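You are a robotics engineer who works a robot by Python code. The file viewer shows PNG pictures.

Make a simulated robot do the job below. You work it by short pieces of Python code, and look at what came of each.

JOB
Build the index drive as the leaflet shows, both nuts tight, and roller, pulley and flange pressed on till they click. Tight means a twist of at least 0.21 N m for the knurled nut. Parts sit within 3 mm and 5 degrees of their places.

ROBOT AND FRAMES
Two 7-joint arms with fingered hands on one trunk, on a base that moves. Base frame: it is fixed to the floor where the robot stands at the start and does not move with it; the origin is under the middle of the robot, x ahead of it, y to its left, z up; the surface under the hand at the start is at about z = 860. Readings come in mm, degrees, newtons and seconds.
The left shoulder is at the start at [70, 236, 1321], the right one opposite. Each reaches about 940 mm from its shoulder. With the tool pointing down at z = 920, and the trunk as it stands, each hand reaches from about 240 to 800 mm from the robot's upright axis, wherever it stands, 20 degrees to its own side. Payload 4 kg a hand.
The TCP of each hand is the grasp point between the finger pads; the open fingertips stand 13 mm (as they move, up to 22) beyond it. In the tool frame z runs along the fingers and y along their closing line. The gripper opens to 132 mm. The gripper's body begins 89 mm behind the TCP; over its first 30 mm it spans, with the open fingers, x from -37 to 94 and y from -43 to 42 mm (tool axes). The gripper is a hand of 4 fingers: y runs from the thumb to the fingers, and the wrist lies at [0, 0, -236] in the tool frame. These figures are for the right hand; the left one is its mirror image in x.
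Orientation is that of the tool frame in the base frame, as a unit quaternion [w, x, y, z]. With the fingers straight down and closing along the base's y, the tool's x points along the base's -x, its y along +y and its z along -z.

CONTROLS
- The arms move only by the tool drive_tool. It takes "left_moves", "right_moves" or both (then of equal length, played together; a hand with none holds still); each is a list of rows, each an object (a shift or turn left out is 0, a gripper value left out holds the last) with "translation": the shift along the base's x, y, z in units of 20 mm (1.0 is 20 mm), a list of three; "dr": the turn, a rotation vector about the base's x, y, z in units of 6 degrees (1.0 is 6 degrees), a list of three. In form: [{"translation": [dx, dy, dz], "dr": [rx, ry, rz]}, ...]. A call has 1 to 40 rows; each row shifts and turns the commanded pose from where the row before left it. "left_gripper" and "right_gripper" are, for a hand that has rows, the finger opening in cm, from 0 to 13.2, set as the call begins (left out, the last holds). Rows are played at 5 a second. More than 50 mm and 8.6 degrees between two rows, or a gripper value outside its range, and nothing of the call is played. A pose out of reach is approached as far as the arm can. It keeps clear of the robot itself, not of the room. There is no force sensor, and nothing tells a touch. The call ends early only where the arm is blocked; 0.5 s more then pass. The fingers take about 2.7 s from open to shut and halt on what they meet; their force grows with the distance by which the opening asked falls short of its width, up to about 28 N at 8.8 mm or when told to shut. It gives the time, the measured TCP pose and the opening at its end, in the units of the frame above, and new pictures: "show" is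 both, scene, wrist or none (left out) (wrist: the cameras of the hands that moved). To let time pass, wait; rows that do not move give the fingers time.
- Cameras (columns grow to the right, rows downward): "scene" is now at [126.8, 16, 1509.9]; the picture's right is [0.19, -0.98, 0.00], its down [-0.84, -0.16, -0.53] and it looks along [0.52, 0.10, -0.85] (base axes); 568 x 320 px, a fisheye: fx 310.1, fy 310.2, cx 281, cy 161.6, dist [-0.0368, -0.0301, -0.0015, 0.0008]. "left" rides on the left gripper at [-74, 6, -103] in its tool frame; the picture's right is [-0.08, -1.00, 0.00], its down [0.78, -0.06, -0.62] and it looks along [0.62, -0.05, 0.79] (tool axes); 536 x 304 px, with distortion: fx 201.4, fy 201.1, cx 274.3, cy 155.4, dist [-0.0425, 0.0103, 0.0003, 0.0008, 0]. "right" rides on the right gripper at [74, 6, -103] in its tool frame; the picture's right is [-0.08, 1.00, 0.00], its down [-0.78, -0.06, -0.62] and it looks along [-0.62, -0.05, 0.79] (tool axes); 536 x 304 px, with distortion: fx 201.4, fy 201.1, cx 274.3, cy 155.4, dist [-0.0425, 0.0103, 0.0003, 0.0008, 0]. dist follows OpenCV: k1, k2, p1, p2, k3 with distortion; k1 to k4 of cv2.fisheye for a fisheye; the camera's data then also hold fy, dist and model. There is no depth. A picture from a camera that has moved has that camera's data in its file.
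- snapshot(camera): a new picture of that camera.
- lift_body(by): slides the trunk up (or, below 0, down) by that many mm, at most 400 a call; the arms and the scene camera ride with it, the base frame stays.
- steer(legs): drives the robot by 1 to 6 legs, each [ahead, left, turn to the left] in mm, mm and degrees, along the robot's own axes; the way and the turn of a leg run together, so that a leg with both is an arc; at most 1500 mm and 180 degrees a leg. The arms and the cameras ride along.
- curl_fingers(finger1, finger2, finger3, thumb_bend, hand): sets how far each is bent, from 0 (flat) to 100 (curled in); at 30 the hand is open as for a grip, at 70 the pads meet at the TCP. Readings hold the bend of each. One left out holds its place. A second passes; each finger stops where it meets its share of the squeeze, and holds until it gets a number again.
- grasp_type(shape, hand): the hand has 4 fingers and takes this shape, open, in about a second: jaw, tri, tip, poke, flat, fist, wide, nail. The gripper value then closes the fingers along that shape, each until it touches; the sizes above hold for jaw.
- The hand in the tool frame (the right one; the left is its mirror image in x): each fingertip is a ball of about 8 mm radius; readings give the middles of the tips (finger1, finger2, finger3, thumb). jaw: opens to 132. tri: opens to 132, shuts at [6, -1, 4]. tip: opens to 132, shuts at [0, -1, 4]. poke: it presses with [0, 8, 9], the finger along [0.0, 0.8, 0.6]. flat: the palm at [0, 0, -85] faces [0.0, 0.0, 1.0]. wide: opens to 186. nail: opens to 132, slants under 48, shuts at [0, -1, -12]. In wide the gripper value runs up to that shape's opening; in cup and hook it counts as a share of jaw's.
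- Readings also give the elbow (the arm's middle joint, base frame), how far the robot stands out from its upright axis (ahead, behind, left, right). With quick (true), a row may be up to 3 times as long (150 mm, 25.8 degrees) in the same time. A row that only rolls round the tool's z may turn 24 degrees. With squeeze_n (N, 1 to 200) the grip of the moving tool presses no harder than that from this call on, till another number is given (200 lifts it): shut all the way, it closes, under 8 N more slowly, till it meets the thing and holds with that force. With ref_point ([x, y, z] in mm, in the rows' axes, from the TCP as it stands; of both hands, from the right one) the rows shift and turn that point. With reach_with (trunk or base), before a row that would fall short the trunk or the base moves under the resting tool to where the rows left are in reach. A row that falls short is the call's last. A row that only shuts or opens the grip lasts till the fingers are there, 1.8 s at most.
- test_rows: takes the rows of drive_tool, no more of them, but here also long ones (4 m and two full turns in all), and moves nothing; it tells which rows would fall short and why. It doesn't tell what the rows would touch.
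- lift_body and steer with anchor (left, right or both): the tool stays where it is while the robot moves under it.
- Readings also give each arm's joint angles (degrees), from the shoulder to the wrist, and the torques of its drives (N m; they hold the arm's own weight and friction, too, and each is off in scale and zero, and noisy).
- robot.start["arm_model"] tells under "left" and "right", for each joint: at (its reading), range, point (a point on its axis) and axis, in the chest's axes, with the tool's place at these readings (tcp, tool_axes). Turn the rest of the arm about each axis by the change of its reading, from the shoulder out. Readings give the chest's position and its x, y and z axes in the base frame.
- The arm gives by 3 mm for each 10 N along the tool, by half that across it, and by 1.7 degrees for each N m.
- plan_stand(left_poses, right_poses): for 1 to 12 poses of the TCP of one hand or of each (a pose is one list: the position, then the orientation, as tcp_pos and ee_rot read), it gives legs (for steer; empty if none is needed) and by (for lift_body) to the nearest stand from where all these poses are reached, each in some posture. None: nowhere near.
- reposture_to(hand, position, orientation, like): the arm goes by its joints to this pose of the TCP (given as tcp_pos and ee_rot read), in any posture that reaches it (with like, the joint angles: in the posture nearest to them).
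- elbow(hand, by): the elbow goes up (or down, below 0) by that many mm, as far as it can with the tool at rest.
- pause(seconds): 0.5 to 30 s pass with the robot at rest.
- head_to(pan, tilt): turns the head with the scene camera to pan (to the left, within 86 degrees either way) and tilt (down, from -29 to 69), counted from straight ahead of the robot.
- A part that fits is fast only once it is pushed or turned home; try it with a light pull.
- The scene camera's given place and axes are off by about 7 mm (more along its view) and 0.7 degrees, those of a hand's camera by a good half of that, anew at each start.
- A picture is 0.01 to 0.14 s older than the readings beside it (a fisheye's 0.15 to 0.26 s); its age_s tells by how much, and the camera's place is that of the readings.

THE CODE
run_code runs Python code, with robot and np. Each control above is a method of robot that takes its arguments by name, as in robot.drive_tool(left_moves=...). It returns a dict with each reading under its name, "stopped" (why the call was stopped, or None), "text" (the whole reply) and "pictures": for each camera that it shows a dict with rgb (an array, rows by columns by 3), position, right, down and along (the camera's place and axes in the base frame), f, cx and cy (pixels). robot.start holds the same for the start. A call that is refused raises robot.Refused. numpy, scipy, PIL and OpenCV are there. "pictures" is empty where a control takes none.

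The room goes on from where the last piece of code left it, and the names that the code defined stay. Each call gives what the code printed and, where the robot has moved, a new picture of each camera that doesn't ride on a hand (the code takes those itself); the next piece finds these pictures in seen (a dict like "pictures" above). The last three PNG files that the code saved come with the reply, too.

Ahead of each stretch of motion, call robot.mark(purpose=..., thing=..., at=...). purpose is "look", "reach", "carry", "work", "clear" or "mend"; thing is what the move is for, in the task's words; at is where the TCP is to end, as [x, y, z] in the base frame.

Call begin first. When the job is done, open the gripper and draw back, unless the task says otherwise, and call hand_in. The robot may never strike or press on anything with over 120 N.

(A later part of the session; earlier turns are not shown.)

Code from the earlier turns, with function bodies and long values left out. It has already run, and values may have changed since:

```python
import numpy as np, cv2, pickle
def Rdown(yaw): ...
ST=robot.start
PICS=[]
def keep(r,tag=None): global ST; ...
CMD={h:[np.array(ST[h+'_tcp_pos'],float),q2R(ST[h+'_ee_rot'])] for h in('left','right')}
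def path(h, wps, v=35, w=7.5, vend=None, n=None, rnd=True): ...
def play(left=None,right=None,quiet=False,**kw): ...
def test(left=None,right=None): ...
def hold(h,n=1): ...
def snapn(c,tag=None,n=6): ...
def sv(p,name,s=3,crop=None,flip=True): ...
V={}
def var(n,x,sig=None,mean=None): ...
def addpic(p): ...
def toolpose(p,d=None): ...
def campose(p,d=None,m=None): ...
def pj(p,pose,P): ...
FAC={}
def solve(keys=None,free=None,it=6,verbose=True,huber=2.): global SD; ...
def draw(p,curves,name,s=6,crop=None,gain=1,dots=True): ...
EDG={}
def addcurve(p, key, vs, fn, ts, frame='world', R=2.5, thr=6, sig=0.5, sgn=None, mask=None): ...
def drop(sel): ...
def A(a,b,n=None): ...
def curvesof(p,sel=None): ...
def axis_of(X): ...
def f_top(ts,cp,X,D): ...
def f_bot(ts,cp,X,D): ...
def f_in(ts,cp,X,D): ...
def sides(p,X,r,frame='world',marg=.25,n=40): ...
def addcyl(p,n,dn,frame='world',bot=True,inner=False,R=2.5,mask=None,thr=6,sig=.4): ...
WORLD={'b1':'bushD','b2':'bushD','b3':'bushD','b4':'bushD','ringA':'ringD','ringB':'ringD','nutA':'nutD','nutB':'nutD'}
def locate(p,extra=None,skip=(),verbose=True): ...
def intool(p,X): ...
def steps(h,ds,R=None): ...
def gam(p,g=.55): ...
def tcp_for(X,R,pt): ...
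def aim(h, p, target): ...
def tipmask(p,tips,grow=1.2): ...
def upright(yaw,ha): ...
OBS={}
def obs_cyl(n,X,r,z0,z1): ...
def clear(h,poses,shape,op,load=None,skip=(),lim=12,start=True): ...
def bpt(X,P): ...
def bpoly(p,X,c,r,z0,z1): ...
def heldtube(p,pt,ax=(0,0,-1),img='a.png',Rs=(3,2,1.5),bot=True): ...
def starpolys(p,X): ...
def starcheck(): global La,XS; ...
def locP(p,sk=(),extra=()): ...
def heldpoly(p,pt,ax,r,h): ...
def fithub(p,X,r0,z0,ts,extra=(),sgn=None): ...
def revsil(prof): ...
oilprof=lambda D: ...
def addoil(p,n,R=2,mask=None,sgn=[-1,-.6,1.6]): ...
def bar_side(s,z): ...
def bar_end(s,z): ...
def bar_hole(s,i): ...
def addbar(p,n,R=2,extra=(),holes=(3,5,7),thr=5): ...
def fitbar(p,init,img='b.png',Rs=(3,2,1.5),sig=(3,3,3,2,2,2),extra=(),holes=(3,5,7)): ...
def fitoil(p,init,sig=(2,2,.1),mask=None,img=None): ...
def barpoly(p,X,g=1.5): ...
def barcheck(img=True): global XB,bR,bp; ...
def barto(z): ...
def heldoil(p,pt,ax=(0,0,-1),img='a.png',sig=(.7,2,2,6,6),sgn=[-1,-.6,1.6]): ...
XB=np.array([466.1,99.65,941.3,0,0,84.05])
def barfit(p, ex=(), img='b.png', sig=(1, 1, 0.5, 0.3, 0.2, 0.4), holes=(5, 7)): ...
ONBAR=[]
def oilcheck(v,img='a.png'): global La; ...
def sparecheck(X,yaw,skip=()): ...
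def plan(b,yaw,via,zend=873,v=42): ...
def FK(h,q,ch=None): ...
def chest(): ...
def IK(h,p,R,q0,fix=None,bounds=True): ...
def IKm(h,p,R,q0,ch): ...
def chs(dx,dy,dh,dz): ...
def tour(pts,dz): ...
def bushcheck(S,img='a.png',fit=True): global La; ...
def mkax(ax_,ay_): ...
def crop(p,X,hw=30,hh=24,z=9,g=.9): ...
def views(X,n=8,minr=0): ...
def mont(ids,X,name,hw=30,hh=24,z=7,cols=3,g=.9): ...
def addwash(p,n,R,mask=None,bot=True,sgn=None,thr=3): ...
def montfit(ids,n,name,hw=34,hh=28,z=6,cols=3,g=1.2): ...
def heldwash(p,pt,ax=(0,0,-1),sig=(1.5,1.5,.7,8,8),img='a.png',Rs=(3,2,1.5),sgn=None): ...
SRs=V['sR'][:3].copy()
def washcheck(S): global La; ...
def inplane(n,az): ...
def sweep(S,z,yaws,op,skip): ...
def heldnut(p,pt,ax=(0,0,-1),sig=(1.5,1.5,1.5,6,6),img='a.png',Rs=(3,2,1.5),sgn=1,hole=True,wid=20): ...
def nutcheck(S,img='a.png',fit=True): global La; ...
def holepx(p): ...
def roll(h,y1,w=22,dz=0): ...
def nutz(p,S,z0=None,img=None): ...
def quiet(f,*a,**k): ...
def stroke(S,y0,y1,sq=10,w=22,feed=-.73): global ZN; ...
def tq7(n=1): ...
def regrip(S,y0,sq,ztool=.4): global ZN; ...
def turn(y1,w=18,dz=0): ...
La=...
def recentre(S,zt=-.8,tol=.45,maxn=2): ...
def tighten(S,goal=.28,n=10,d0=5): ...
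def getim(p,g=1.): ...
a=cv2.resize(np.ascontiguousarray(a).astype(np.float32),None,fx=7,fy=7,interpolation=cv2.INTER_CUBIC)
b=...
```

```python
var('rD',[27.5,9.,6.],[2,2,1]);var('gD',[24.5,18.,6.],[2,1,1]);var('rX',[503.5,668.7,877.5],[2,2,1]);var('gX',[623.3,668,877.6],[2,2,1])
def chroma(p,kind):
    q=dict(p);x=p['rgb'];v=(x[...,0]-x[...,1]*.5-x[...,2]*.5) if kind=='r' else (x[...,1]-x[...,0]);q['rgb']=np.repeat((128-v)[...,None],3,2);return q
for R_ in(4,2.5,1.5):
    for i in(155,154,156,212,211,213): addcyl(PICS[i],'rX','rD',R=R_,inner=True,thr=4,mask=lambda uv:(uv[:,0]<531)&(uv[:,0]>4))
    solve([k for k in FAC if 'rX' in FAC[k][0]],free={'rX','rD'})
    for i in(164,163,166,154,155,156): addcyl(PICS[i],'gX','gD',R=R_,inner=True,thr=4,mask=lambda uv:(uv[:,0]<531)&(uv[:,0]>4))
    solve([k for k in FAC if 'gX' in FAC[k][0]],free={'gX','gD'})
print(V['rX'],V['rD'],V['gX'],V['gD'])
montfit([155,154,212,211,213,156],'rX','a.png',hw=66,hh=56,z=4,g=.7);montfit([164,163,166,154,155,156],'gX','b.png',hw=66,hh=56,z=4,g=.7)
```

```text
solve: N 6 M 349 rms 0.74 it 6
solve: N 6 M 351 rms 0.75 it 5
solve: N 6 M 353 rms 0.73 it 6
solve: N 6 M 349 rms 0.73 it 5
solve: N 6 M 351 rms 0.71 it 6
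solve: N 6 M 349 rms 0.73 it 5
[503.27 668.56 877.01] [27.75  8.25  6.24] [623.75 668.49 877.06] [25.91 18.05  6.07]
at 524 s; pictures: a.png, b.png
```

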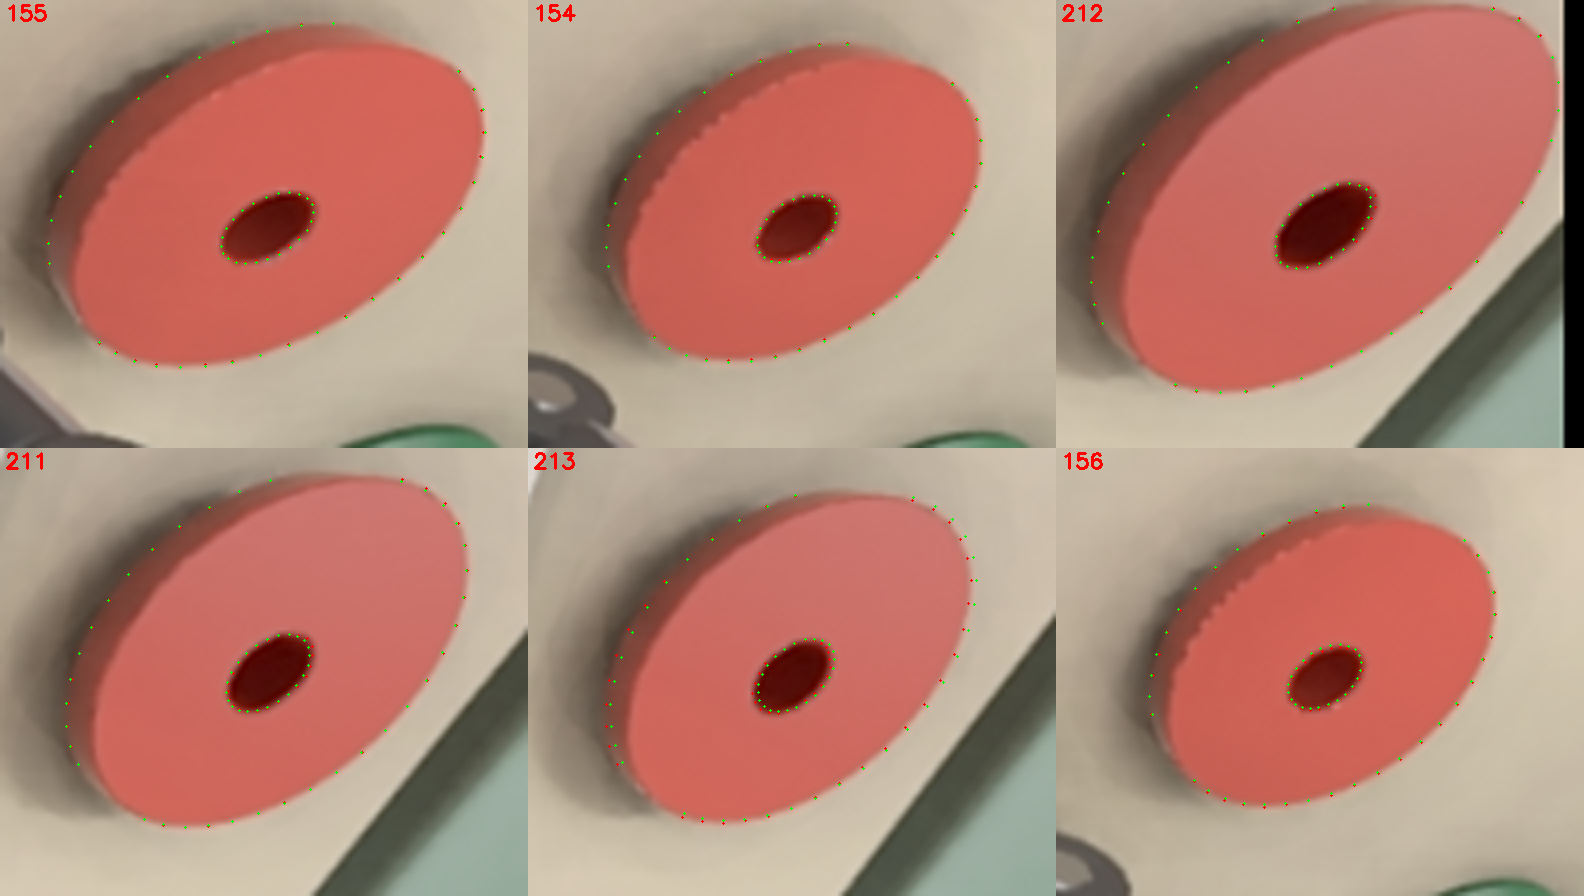

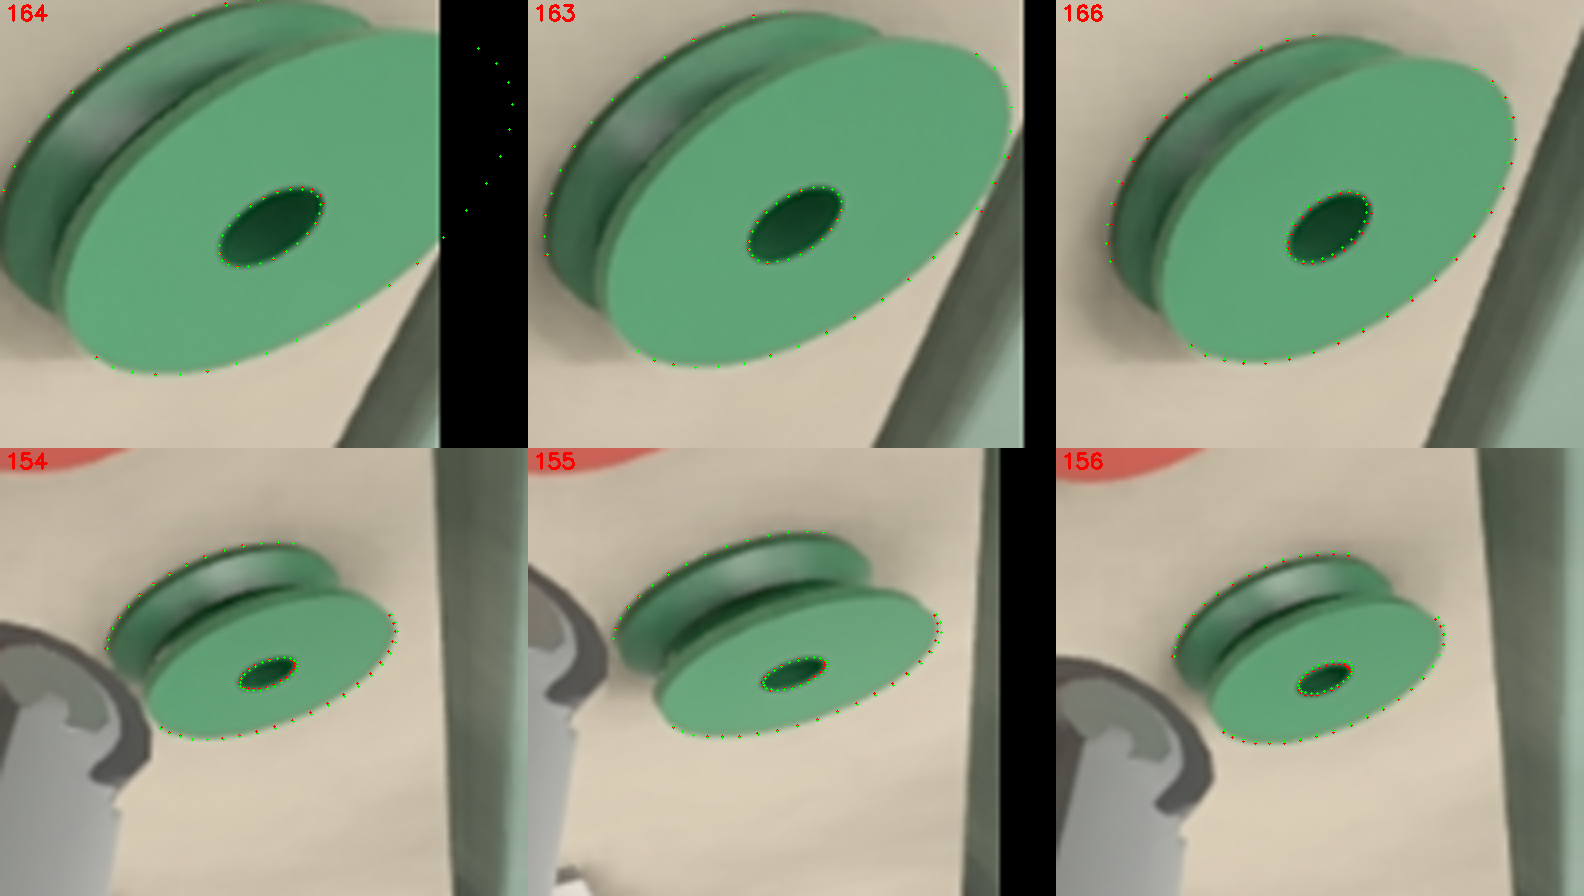

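```python
RX=V['rX'].copy();GX=V['gX'].copy();WORLD['rX']='rD';WORLD['gX']='gD'
p0=CMD['left'][0].copy()
play(left=path('left',[(p0+[0,0,25],None),(p0+[4,35,52],None)],n=5),quiet=True)
R=Rdown(84);tgt=tcp_for([*RX[:2],897.],R,(0,-.5,0));c0=tgt-[2.3,0,-1.8]
robot.mark(purpose='reach',thing='red flange',at=tgt.round(1).tolist())
keep(robot.grasp_type(shape='jaw',hand='left'))
ps=path('left',[([475,200,1010],Rdown(100)),([490,340,1000],Rdown(92)),([c0[0],c0[1]-70,945],R),([c0[0],c0[1]-4,918],R),(c0,R)],v=44)
c=clear('left',ps,'jaw',100,skip=('red',));print(len(ps));clear('left',[(tgt-[0,0,19.5],R)],'jaw',70,skip=('red',),start=False,lim=25)
back=[(c0-[0,0,20],R),(c0+[0,0,30],R),(np.array([485,320,1010.]),R),(np.array([461,57,1010.]),R),(np.array([461,57,960.]),R)]
if c>8 and test(left=ps+back):
    play(left=ps,left_gripper=7.0)
    La=snapn('left','redhover');t,Rr=locate(La);print('flange in tool',intool(La,RX));print(La['tips'])
    sv(gam(La,.7),'a.png',2.5)
```

```text
clearance all > 12
18
clearance {'table': (np.float64(4.9), 0, [0.0, -45.0, 4.0])}
every row is in reach
left t 530.9 meas [502.4 667.6 894. ] d [ 1.92 -1.01 -4.8 ] dR [-0.01 -0.16  0.16] yaw 84.2 grip 70.6 q [  97.   83. -129.   85.  -58.    3.  -87.] tq [7.87, -4.04, 10.02, -1.84, -0.17, -0.14, 0.16]
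solve: N 6 M 123 rms 0.48 it 4
tool [502.74 668.04 894.19] fit-cmd [ 2.26 -0.56 -4.61] [ 0.05 -0.17  0.34] sd [0.08 0.08 0.12 0.04 0.05 0.04] d [ 0.68  0.47  0.08  0.06 -0.02  0.17]
flange in tool [-0.54 -0.43 17.18]
[[-22.2  43.3   5.1]
 [  0.3  43.5   5.4]
 [ 22.8  42.8   5.5]
 [ -0.4 -45.6   4.5]]
at 531 s; pictures: scene, a.png
```

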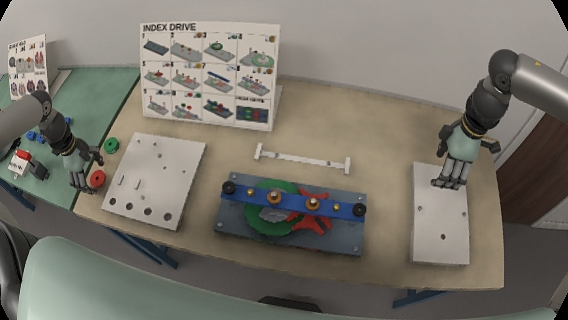

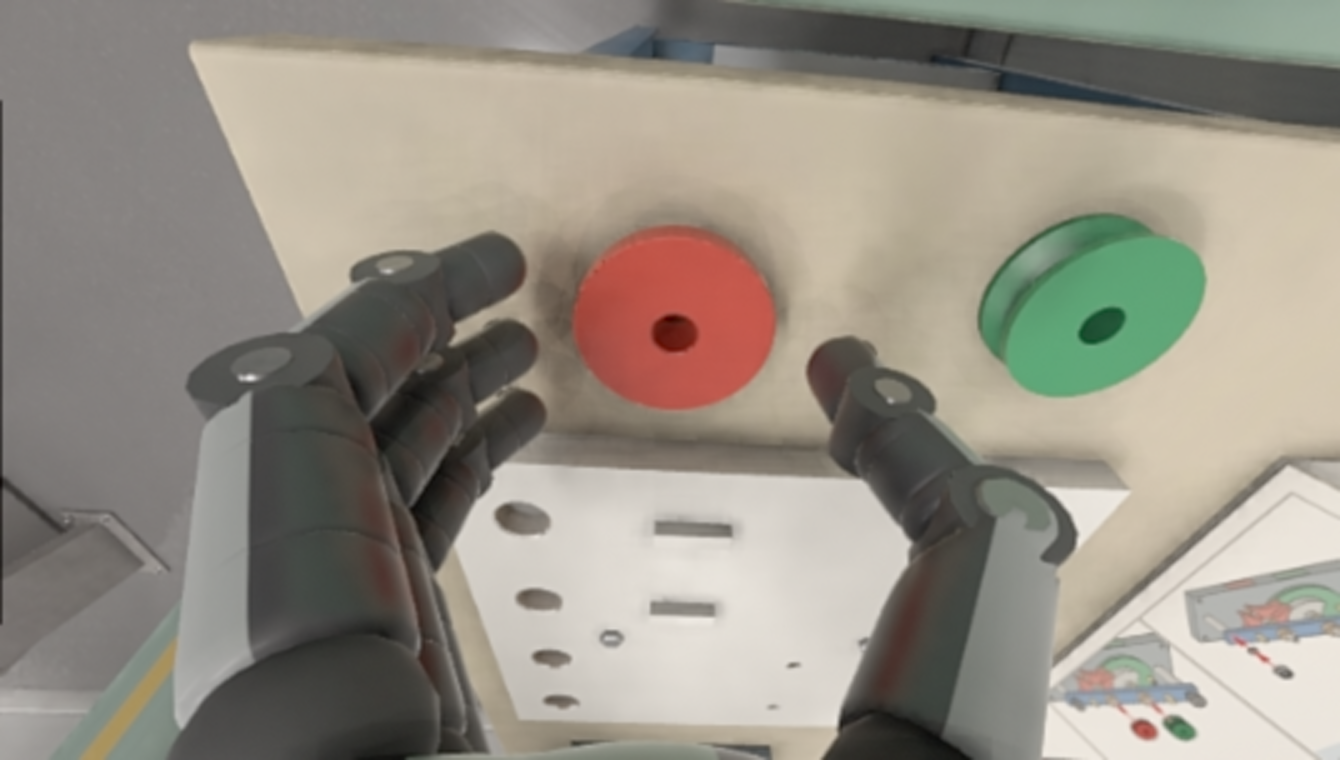

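```python
tgt=tcp_for([*RX[:2],877.3],R,(0,-.6,0));c=aim('left',La,tgt)+[0,0,-1.5]
play(left=path('left',[(c+[0,0,7],R),(c,R)],n=4))
La=snapn('left','reddown');t,Rr=locate(La);s=intool(La,RX);print('flange in tool',s);print(La['tips']);Lr0=La
def helddisc(p,dn,pt,ax=(0,0,-1),sig=(1.5,1.5,1.5,5,5),img='a.png',Rs=(3,2,1.5),col='r',wid=34,hole=True,bot=True):
    sg=(-1,1,1) if col=='r' else (1,-1,.3)
    t,R=toolpose(p);X=t+R@np.array(pt,float);a=R@np.array(ax,float);n='held%d'%p['id']
    var(n,[*X,np.degrees(np.arctan(a[0]/a[2])),np.degrees(np.arctan(a[1]/a[2]))],sig);m0=tipmask(p,[(p['tips'][i],7.8 if i<3 else 9.3) for i in range(4)],grow=1.5)
    for Rr in Rs:
        cc=pj(p,campose(p),V[n][:3])[0];m=lambda uv:m0(uv)&(abs(uv[:,0]-cc[0])<wid)
        b,fr=sides(p,V[n],V[dn][0],marg=.2,n=80)
        addcurve(p,'c:'+n+':top',[n,dn],f_top,b,R=Rr,mask=m,thr=3)
        if bot: addcurve(p,'c:'+n+':bot',[n,dn],f_bot,fr,R=Rr,mask=m,thr=3,sig=.7)
        if hole: addcurve(p,'c:'+n+':in',[n,dn],f_in,A(0,360,24),R=2,thr=2,sig=.5,sgn=1)
        solve([k for k in FAC if n in FAC[k][0]],free={n},verbose=Rr==Rs[-1])
    X=V[n];a=axis_of(X);pt=R.T@(X[:3]-t);at=R.T@a
    print('top in tool',pt,'axis tool deg',np.degrees(at[:2]),'| world',X,'sd',SD[n]);c=pj(p,campose(p),X[:3])[0]
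    if img: draw(gam(p,.7),[np.vstack([e for k,e in EDG.items() if k[1]==p['id'] and n in k[2]]),np.vstack(curvesof(p,lambda k:n in k))],img,7,(c[0]-90,c[1]-70,c[0]+90,c[1]+50))
    drop(lambda k:k[0]==p['id'] and n in k[1]);return pt,at
pt0,ax0=helddisc(La,'rD',s);bR=(pt0-s,ax0-Rr.T@[0,0,1.]);print('bias',bR[0],np.degrees(bR[1][:2]))
```

```text
left t 532.0 meas [502.5 667.9 877. ] d [ 2.09 -1.28 -3.41] dR [-0.16  0.01  0.16] yaw 84.2 grip 70.6 q [  94.   81. -130.   83.  -54.    5.  -87.] tq [8.58, -1.36, 9.43, -1.68, -0.09, -0.17, 0.14]
solve: N 6 M 97 rms 0.48 it 3
tool [502.96 668.48 875.75] fit-cmd [ 2.54 -0.7  -4.66] [-0.08  0.01  0.37] sd [0.07 0.1  0.11 0.05 0.05 0.05] d [ 0.18  0.56 -0.77  0.1   0.04  0.15]
flange in tool [-0.1  -0.31 -1.27]
[[-22.2  43.3   5.1]
 [  0.3  43.5   5.4]
 [ 22.8  42.8   5.5]
 [ -0.4 -45.6   4.5]]
solve: N 5 M 69 rms 0.33 it 3
top in tool [-0.31 -0.27 -1.47] axis tool deg [ 0.52 -0.12] | world [503.26 668.77 877.22   0.08  -0.45] sd [0.09 0.25 0.42 0.49 0.52]
bias [-0.21  0.04 -0.21] [ 0.44 -0.12]
at 532 s; pictures: scene, a.png
```

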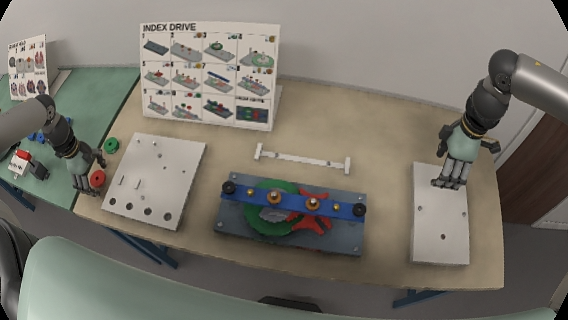

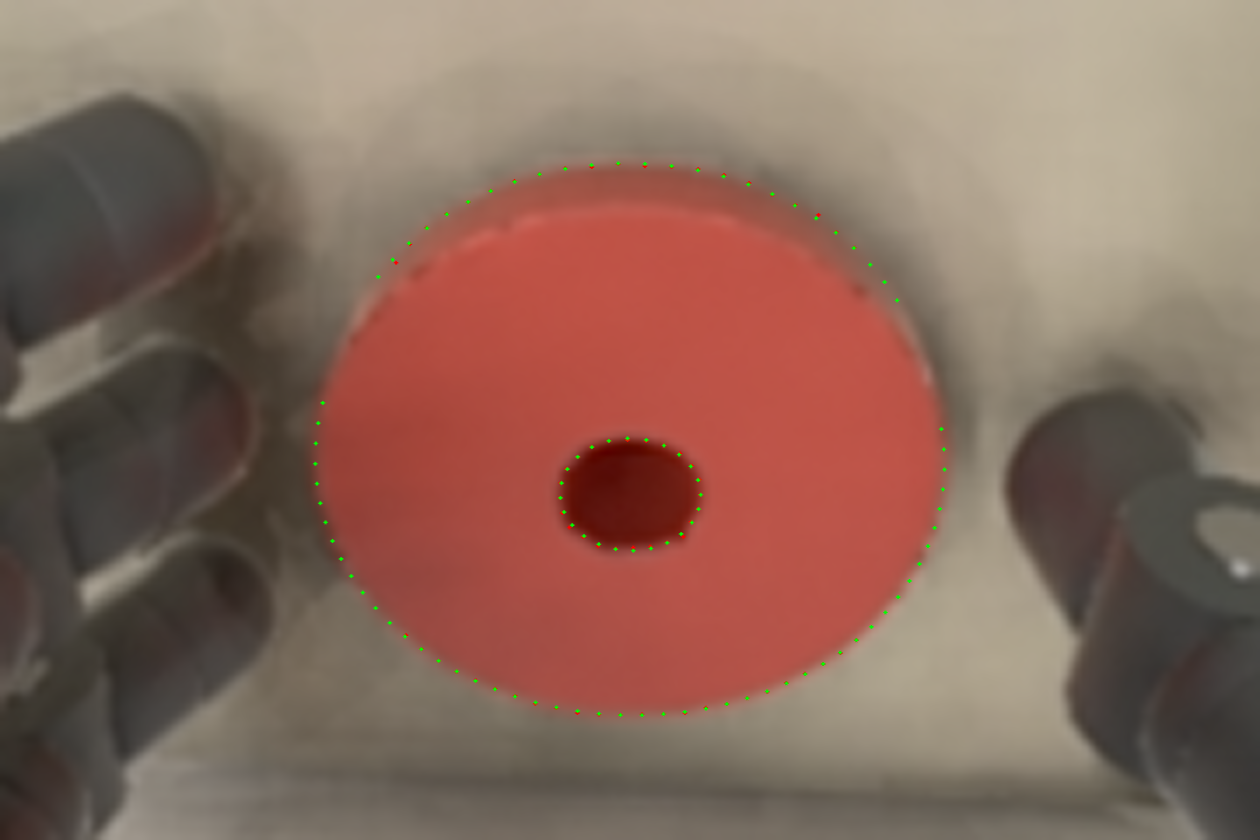

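```python
play(left=steps('left',[1.3]+[0]*6),left_gripper=0,squeeze_n=20);print(np.array(ST['left_fingertips']))
if 35<ST['left_grip_width']<58:
    WORLD.pop('rX');OBS.pop('red',None)
    robot.mark(purpose='carry',thing='red flange',at=[461.7,57.1,986.])
    play(left=steps('left',[1,2,4,7,10,10]))
    La=snapn('left','redlift');addpic(La);print(La['tips']);pt,ax=helddisc(La,'rD',(0,-1,0),Rs=(5,3,2,1.5))
```

```text
left t 533.9 meas [504.  666.5 876.2] d [ 3.59 -2.68 -5.51] dR [-0.16  0.01  0.16] yaw 84.2 grip 45.5 q [  94.   81. -130.   83.  -54.    4.  -87.] tq [8.43, -2.61, 9.49, -2.17, -0.05, -0.01, 0.14]
[[-22.5  24.7   5. ]
 [  0.4  33.1   5.1]
 [ 23.3  23.5   5.3]
 [ -0.3 -36.1   3.8]]
left t 535.5 meas [504.1 669.9 910.5] d [ 3.69  0.72 -5.21] dR [-0.09 -0.08  0.16] yaw 84.2 grip 43.6 q [  98.   84. -126.   86.  -62.    3.  -88.] tq [7.87, -4.78, 10.36, -1.8, -0.16, 0.02, 0.09]
[[-22.5  24.7   5. ]
 [  0.4  33.1   5.1]
 [ 23.7  22.3   4.4]
 [ -0.3 -34.9   3.2]]
solve: N 5 M 60 rms 0.52 it 6
top in tool [-1.07 -0.2  -0.73] axis tool deg [1.26 0.56] | world [504.51 670.46 911.57  -0.83  -1.05] sd [0.09 0.29 0.5  0.63 0.59]
at 536 s; pictures: scene, a.png
```

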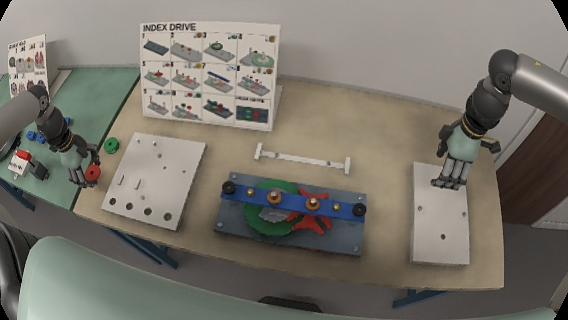

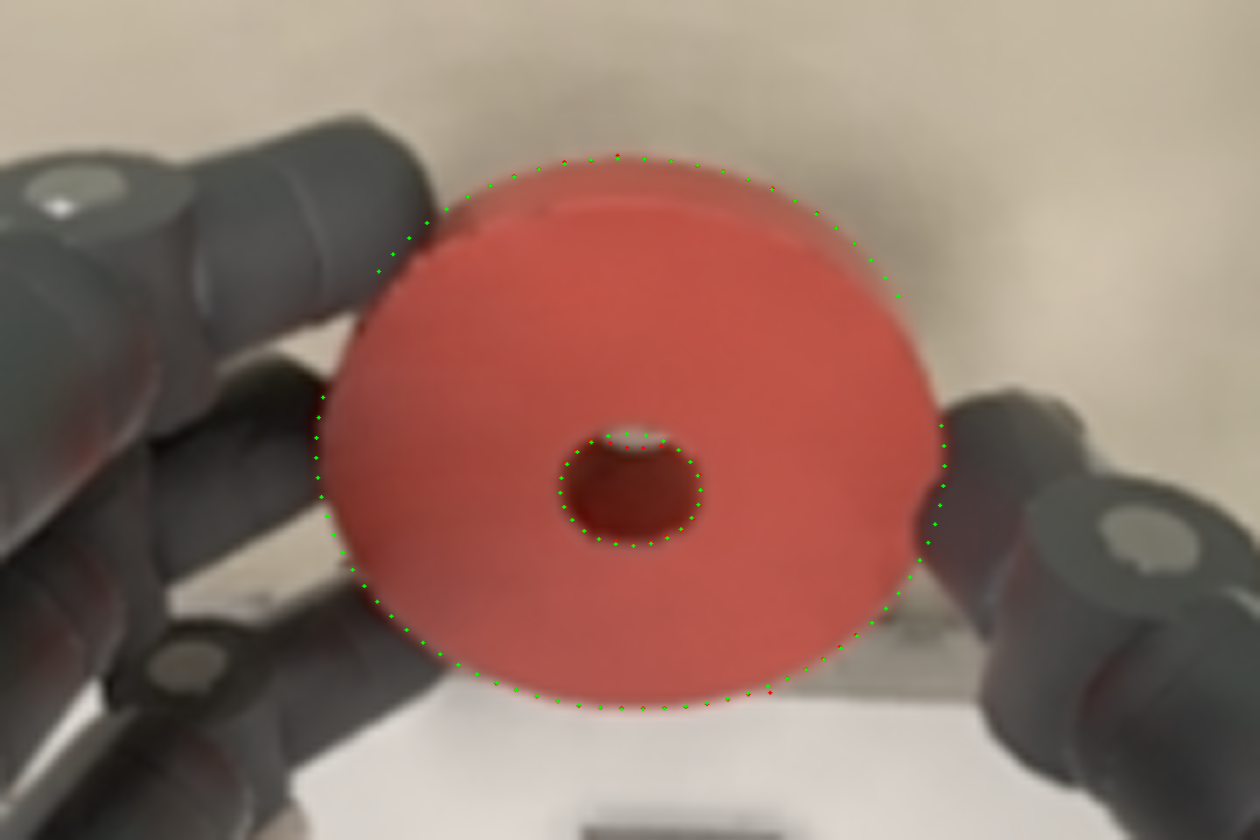

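```python
PT=np.array([-.8,-.25,-.55]);AX=mkax(.7,.6);R=upright(84,AX)
SR=np.array([461.45,57.3,965.3]);SG=np.array([470.2,142.0,965.3])
tgt=tcp_for(SR+[0,0,18+4.5],R,PT);c0=tgt-[2.2,-.4,-1.8]
ldr=np.array([[*(PT+[19*np.cos(a),19*np.sin(a),4]),9] for a in np.linspace(0,6.28,9)]+[[*(PT+[0,0,9]),11]])
ps=path('left',[([498,590,960],None),([486,340,1012],R),([c0[0]+3,c0[1]+35,1010],R),(c0+[0,0,10],R),(c0,R)],v=42)
c=clear('left',ps,'jaw',50,load=ldr,skip=('tray','rshaft'));print(len(ps))
def disccheck(S,dn,col,img='a.png',fit=True,r=29):
    global La
    La=snapn('left');addpic(La);X=barfit(La,[heldpoly(La,PT,AX,r,19)],img=None);t,R=toolpose(La);s=intool(La,S);b=t+R@(PT-AX*18)
    print('nominal bottom',b,'shaft-bottom',S-b,'| bar hole',bpt(X,[42.6*np.sign(S[1]-100),0,0])[0])
    if fit: helddisc(La,dn,PT,AX,img=img,col=col)
    return S-b
if c>8 and test(left=ps):
    play(left=ps);e=disccheck(SR,'rD','r');sv(gam(La,.7),'b.png',2.5)
```

```text
clearance all > 12
17
every row is in reach
left t 540.0 meas [461.   57.4 984.2] d [ 2.09  0.48 -4.86] dR [-0.06 -0.06  0.16] yaw 84.2 grip 43.5 q [  95.   11. -109.  111.  -70.   -2.    9.] tq [16.18, 0.05, 11.01, -0.64, -0.06, 0.01, 0.14]
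solve: N 6 M 20 rms 0.50 it 5
tool [460.67  57.88 983.82] fit-cmd [ 1.76  0.96 -5.24] [-0.1  -0.04  0.2 ] sd [0.25 0.48 0.33 0.08 0.09 0.09] d [-0.34 -0.   -0.67  0.    0.01 -0.01]
solve: N 6 M 32 rms 0.43 it 3
bar world [465.78  99.69 940.69  -0.02  -0.14  83.96] sd [0.13 0.99 0.36 0.3  0.18 0.07] | in tool [-42.7   -1.27  42.54] axis [0.93 0.56] dir -179.76
nominal bottom [461.02  58.63 966.36] shaft-bottom [ 0.43 -1.33 -1.06] | bar hole [461.3   57.33 940.58]
solve: N 5 M 58 rms 0.44 it 5
top in tool [-1.03 -0.52 -0.22] axis tool deg [-0.78 -0.37] | world [461.29  58.85 984.03   1.07   1.47] sd [0.09 0.28 0.46 0.67 0.59]
at 540 s; pictures: scene, a.png, b.png
```

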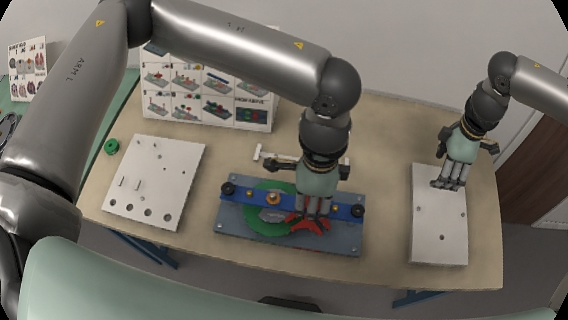

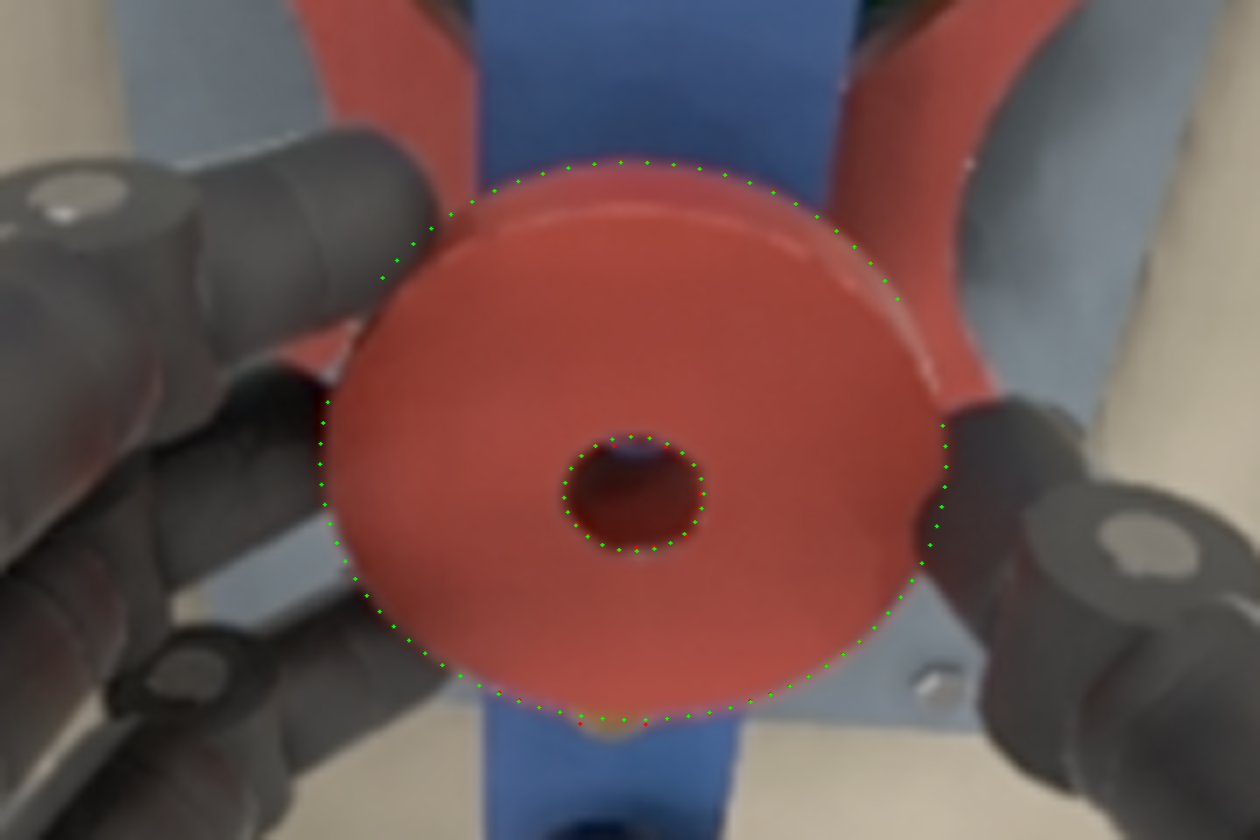

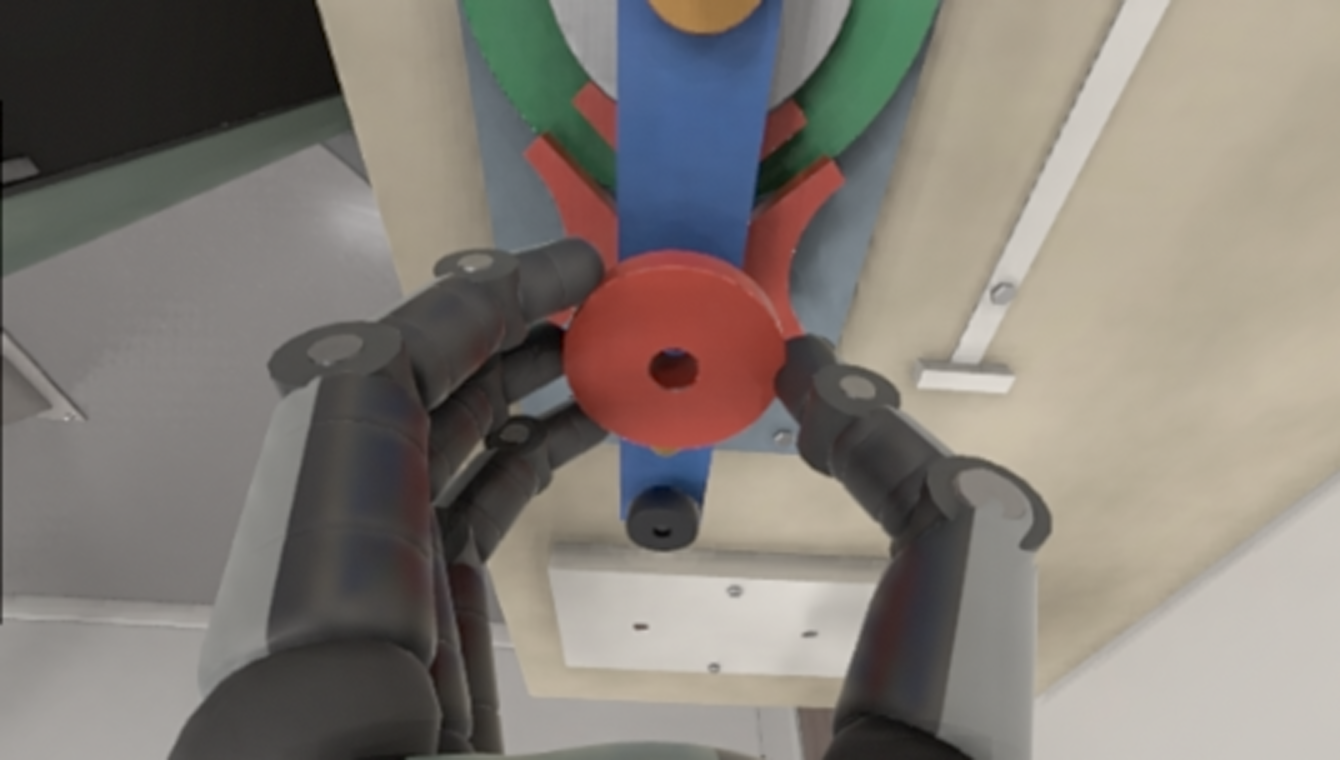

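```python
PT=np.array([-.85,-.5,-.2]);AX=mkax(-.3,0);R=upright(84,AX)
tgt=tcp_for(SR+[0,0,18+1.],R,PT);c=aim('left',La,tgt);d=c-CMD['left'][0];print(d);c=CMD['left'][0]+d*[.7,.7,0]
play(left=path('left',[(c,R)],n=2));e=disccheck(SR,'rD','r',fit=False)
```

```text
[ 0.19 -1.37  0.27]
left t 540.7 meas [461.   55.6 984.4] d [ 1.95 -0.36 -4.66] dR [-0.05  0.1   0.32] yaw 84.3 grip 43.5 q [  95.   10. -110.  110.  -71.   -2.   10.] tq [16.27, 0.66, 10.76, -0.81, -0.2, 0.03, 0.17]
solve: N 6 M 22 rms 0.34 it 3
tool [461.02  55.3  984.16] fit-cmd [ 1.97 -0.66 -4.9 ] [-0.09  0.07  0.27] sd [0.24 0.47 0.31 0.08 0.09 0.08] d [-0.29 -0.08  0.15 -0.01  0.01  0.01]
solve: N 6 M 30 rms 0.40 it 3
bar world [465.91  99.67 940.74  -0.02  -0.12  84.01] sd [0.13 0.99 0.37 0.3  0.19 0.07] | in tool [-44.49  -0.49  43.57] axis [-0.08  0.07] dir -179.74
nominal bottom [461.58  56.07 966.36] shaft-bottom [-0.13  1.23 -1.06] | bar hole [461.47  57.31 940.65]
at 541 s; pictures: scene
```

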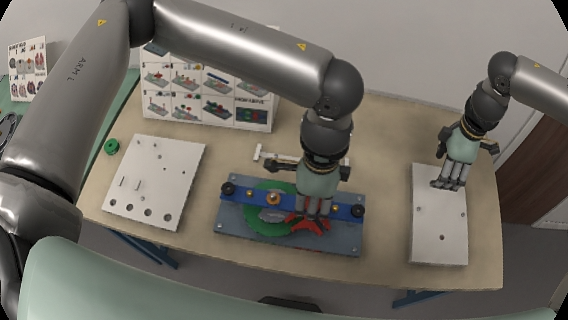

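```python
play(left=steps('left',[[0,.7,-.4],-1.5,-1.6]));e=disccheck(SR,'rD','r')
```

```text
left t 541.8 meas [461.6  57.7 980.5] d [ 2.55  1.04 -5.06] dR [-0.05  0.1   0.32] yaw 84.3 grip 43.5 q [  95.   10. -110.  110.  -71.   -2.    9.] tq [15.78, -0.01, 10.87, -1.17, -0.11, -0.16, 0.12]
solve: N 6 M 20 rms 0.38 it 3
tool [461.29  57.2  981.09] fit-cmd [ 2.24  0.54 -4.48] [-0.08  0.06  0.32] sd [0.24 0.48 0.32 0.08 0.09 0.09] d [-0.2  -0.25  0.39 -0.02  0.    0.  ]
solve: N 6 M 31 rms 0.30 it 3
bar world [465.82  99.68 940.92  -0.    -0.05  84.01] sd [0.13 0.99 0.36 0.3  0.19 0.07] | in tool [-42.57  -0.35  40.33] axis [-0.16  0.05] dir -179.69
nominal bottom [461.85  57.97 963.29] shaft-bottom [-0.4  -0.67  2.01] | bar hole [461.38  57.31 940.88]
solve: N 5 M 61 rms 0.35 it 4
top in tool [-1.03 -0.51 -0.23] axis tool deg [-0.43 -0.09] | world [461.9   58.18 981.32   0.17   0.2 ] sd [0.09 0.27 0.45 0.65 0.55]
at 542 s; pictures: scene, a.png
```

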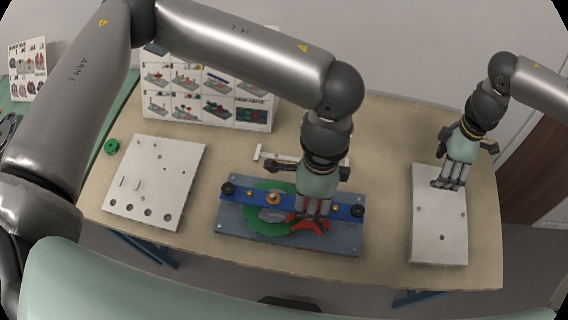

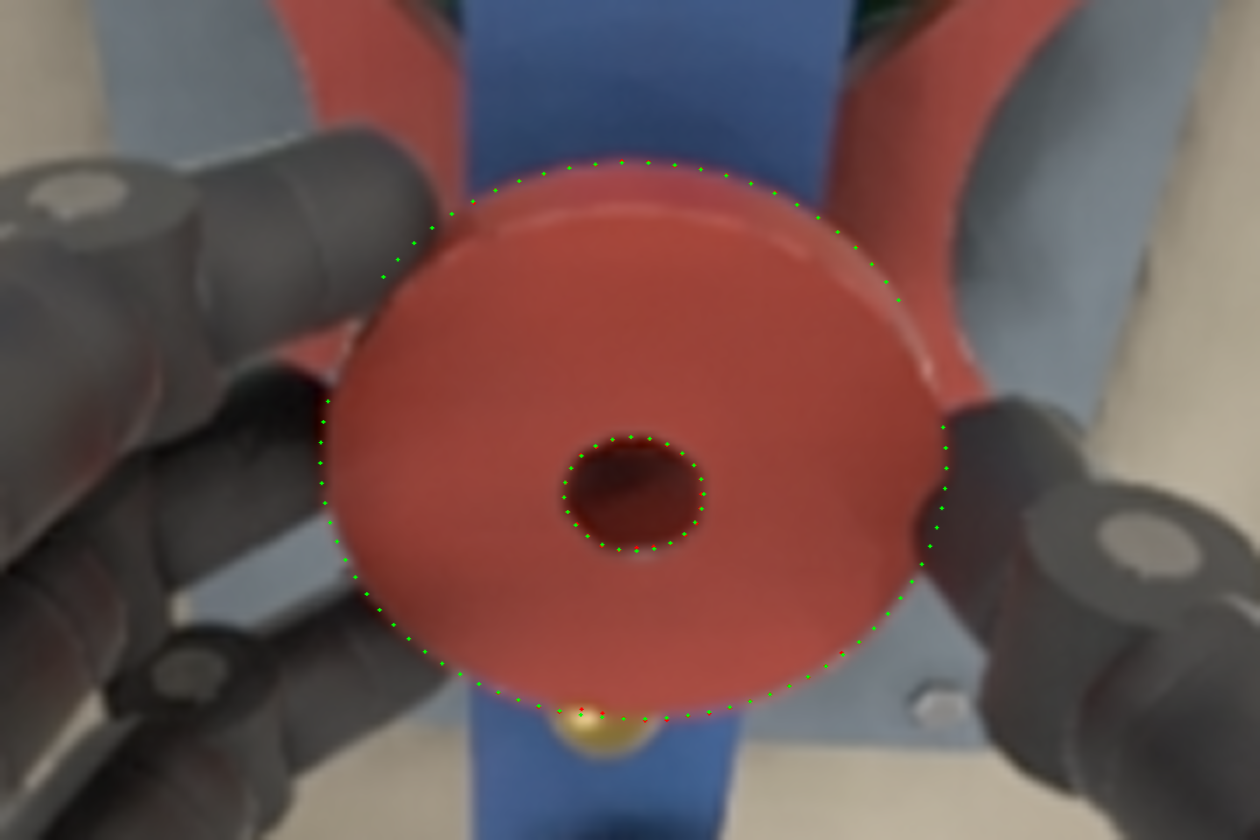

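```python
robot.mark(purpose='work',thing='red flange',at=[461.4,57.3,968.])
def press(ds,S,dn,col,**kw):
    play(left=steps('left',ds),quiet=True,**kw);quiet(disccheck,S,dn,col,fit=False);t,Rr=toolpose(La);pt,ax=quiet(helddisc,La,dn,PT,AX,col=col,hole=False);X=t+Rr@pt
    print('cmd z %.1f tool'%CMD['left'][0][2],t,'fit-cmd',t-CMD['left'][0],'| top',X,'in tool',pt,np.degrees(ax[:2]).round(1),'tq',ST['left_joint torques'],ST['stopped']);return X,t-CMD['left'][0]
press([[-.2,-.2,-1],-1.5,-1.5],SR,'rD','r',left_gripper=0,squeeze_n=200)
press([-1.3,-1.4,-1.3],SR,'rD','r')
```

```text
cmd z 981.6 tool [461.17  56.14 977.1 ] fit-cmd [ 2.32 -0.33 -4.46] | top [461.89  57.12 977.49] in tool [-1.05 -0.61 -0.39] [-0.4 -0.3] tq [16.07, -0.18, 11.05, -0.58, -0.08, -0.08, 0.12] None
cmd z 977.6 tool [461.12  57.33 973.61] fit-cmd [ 2.27  0.86 -3.95] | top [461.81  58.3  974.01] in tool [-1.05 -0.59 -0.4 ] [-0.3  0.1] tq [16.05, 1.13, 11.13, -0.01, -0.12, -0.09, 0.13] None
at 543 s; pictures: scene, a.png
```

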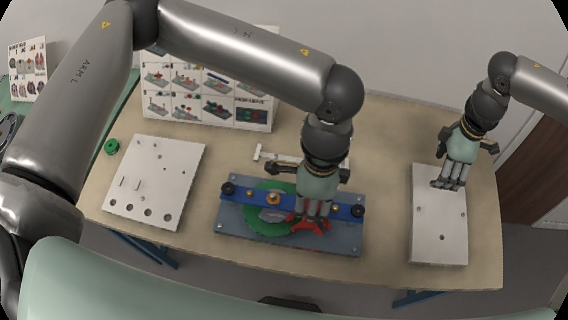

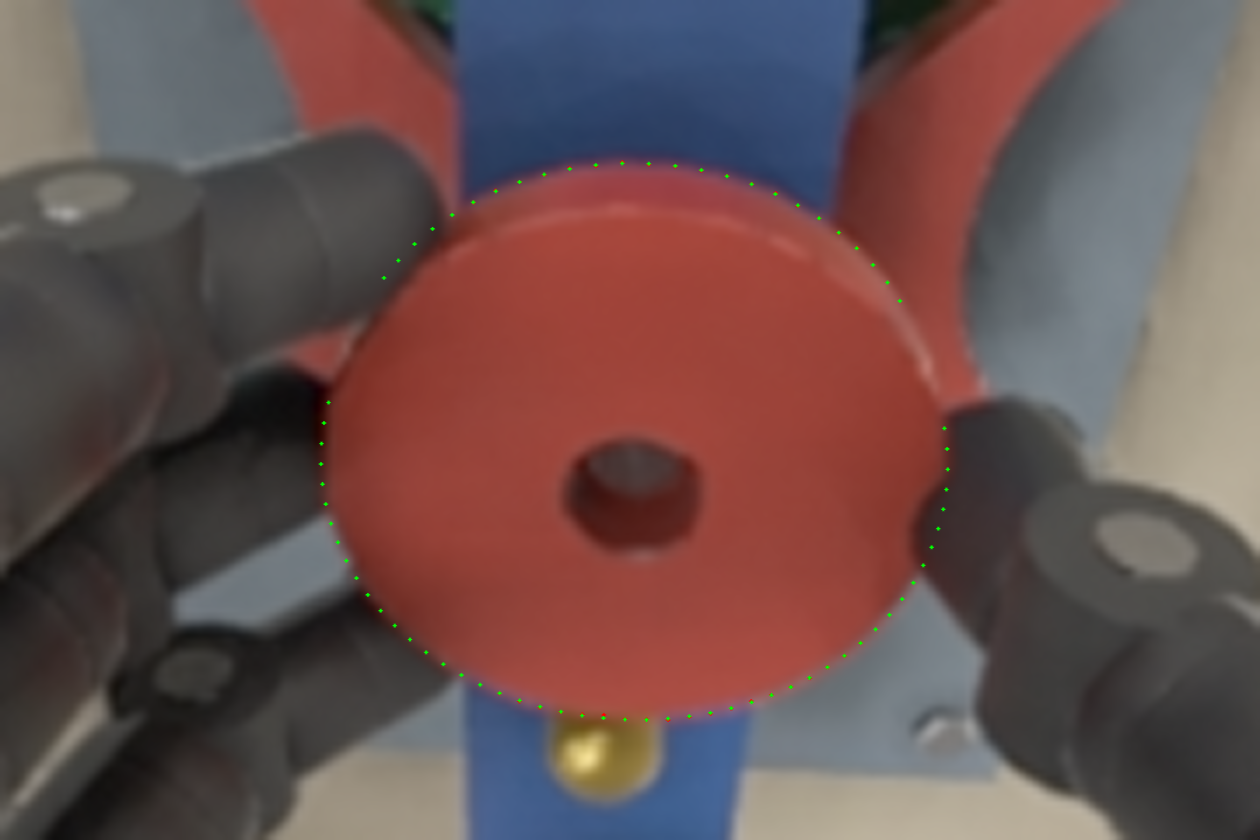

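```python
for k in range(4):
    X,d=press([-1.,-1.],SR,'rD','r')
    if d[2]>-1.5: break
```

```text
cmd z 975.6 tool [461.13  55.81 970.69] fit-cmd [ 2.29 -0.66 -4.88] | top [461.79  56.79 971.06] in tool [-1.04 -0.56 -0.37] [-0.4  0.1] tq [16.2, 1.08, 11.39, -0.2, -0.05, -0.03, 0.11] None
cmd z 973.6 tool [461.63  56.36 969.86] fit-cmd [ 2.79 -0.11 -3.71] | top [462.21  57.3  970.43] in tool [-1.   -0.48 -0.57] [-0.4  0.5] tq [15.41, -0.47, 10.42, -0.74, -0.05, -0.2, 0.17] None
cmd z 971.6 tool [461.    55.92 968.64] fit-cmd [ 2.15 -0.55 -2.93] | top [461.68  56.91 969.58] in tool [-1.06 -0.58 -0.94] [-0.3 -0.1] tq [14.25, -0.5, 9.1, -0.94, 0.09, -0.24, 0.15] None
cmd z 969.6 tool [461.02  55.78 968.46] fit-cmd [ 2.18 -0.68 -1.1 ] | top [461.7   56.77 969.53] in tool [-1.06 -0.57 -1.07] [-0.3  0. ] tq [13.38, -0.73, 8.21, -0.98, 0.24, -0.37, 0.14] None
at 546 s; pictures: scene, a.png
```

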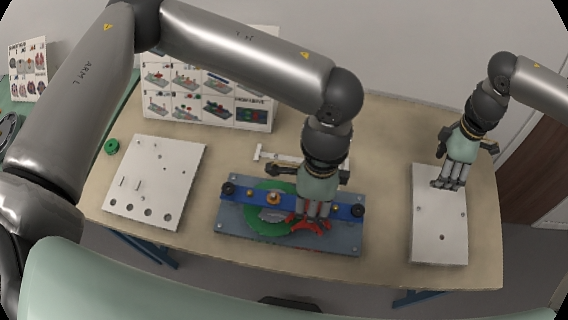

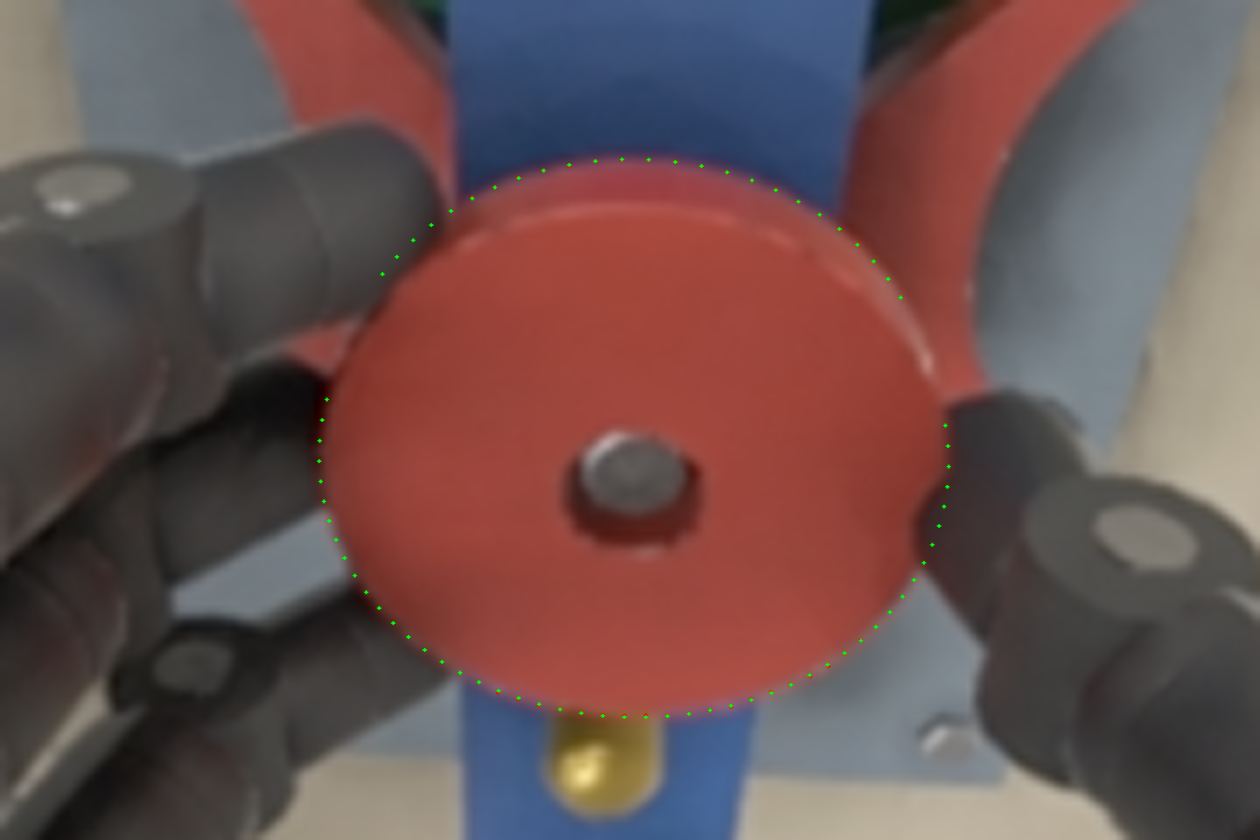

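```python
for k in range(4):
    X,d=press([-1.,-.8],SR,'rD','r')
    if d[2]>5 or X[2]<968.6 or toolpose(La)[0][2]<965.5: break
```

```text
cmd z 967.8 tool [461.09  55.8  968.47] fit-cmd [ 2.24 -0.66  0.71] | top [461.72  56.7  969.44] in tool [-0.96 -0.53 -0.97] [-0.5  0.1] tq [12.32, -1.17, 7.27, -1.68, 0.34, -0.52, 0.13] None
cmd z 966.0 tool [460.98  56.59 968.24] fit-cmd [2.13 0.13 2.27] | top [461.76  57.3  969.21] in tool [-0.79 -0.71 -0.97] [-1.2 -0.2] tq [11.54, -0.12, 5.24, -0.77, 0.24, -0.43, 0.1] None
cmd z 964.2 tool [460.98  56.9  968.17] fit-cmd [2.13 0.44 4.01] | top [461.79  57.68 969.5 ] in tool [-0.86 -0.73 -1.33] [-1.  -0.1] tq [10.47, 0.04, 4.56, -1.41, 0.26, -0.48, 0.12] None
cmd z 962.4 tool [460.92  55.83 967.17] fit-cmd [ 2.07 -0.63  4.8 ] | top [461.79  56.37 968.59] in tool [-0.62 -0.81 -1.42] [-1.9 -0.1] tq [9.65, -0.06, 3.56, -1.23, 0.33, -0.76, 0.12] None
at 548 s; pictures: scene, a.png
```

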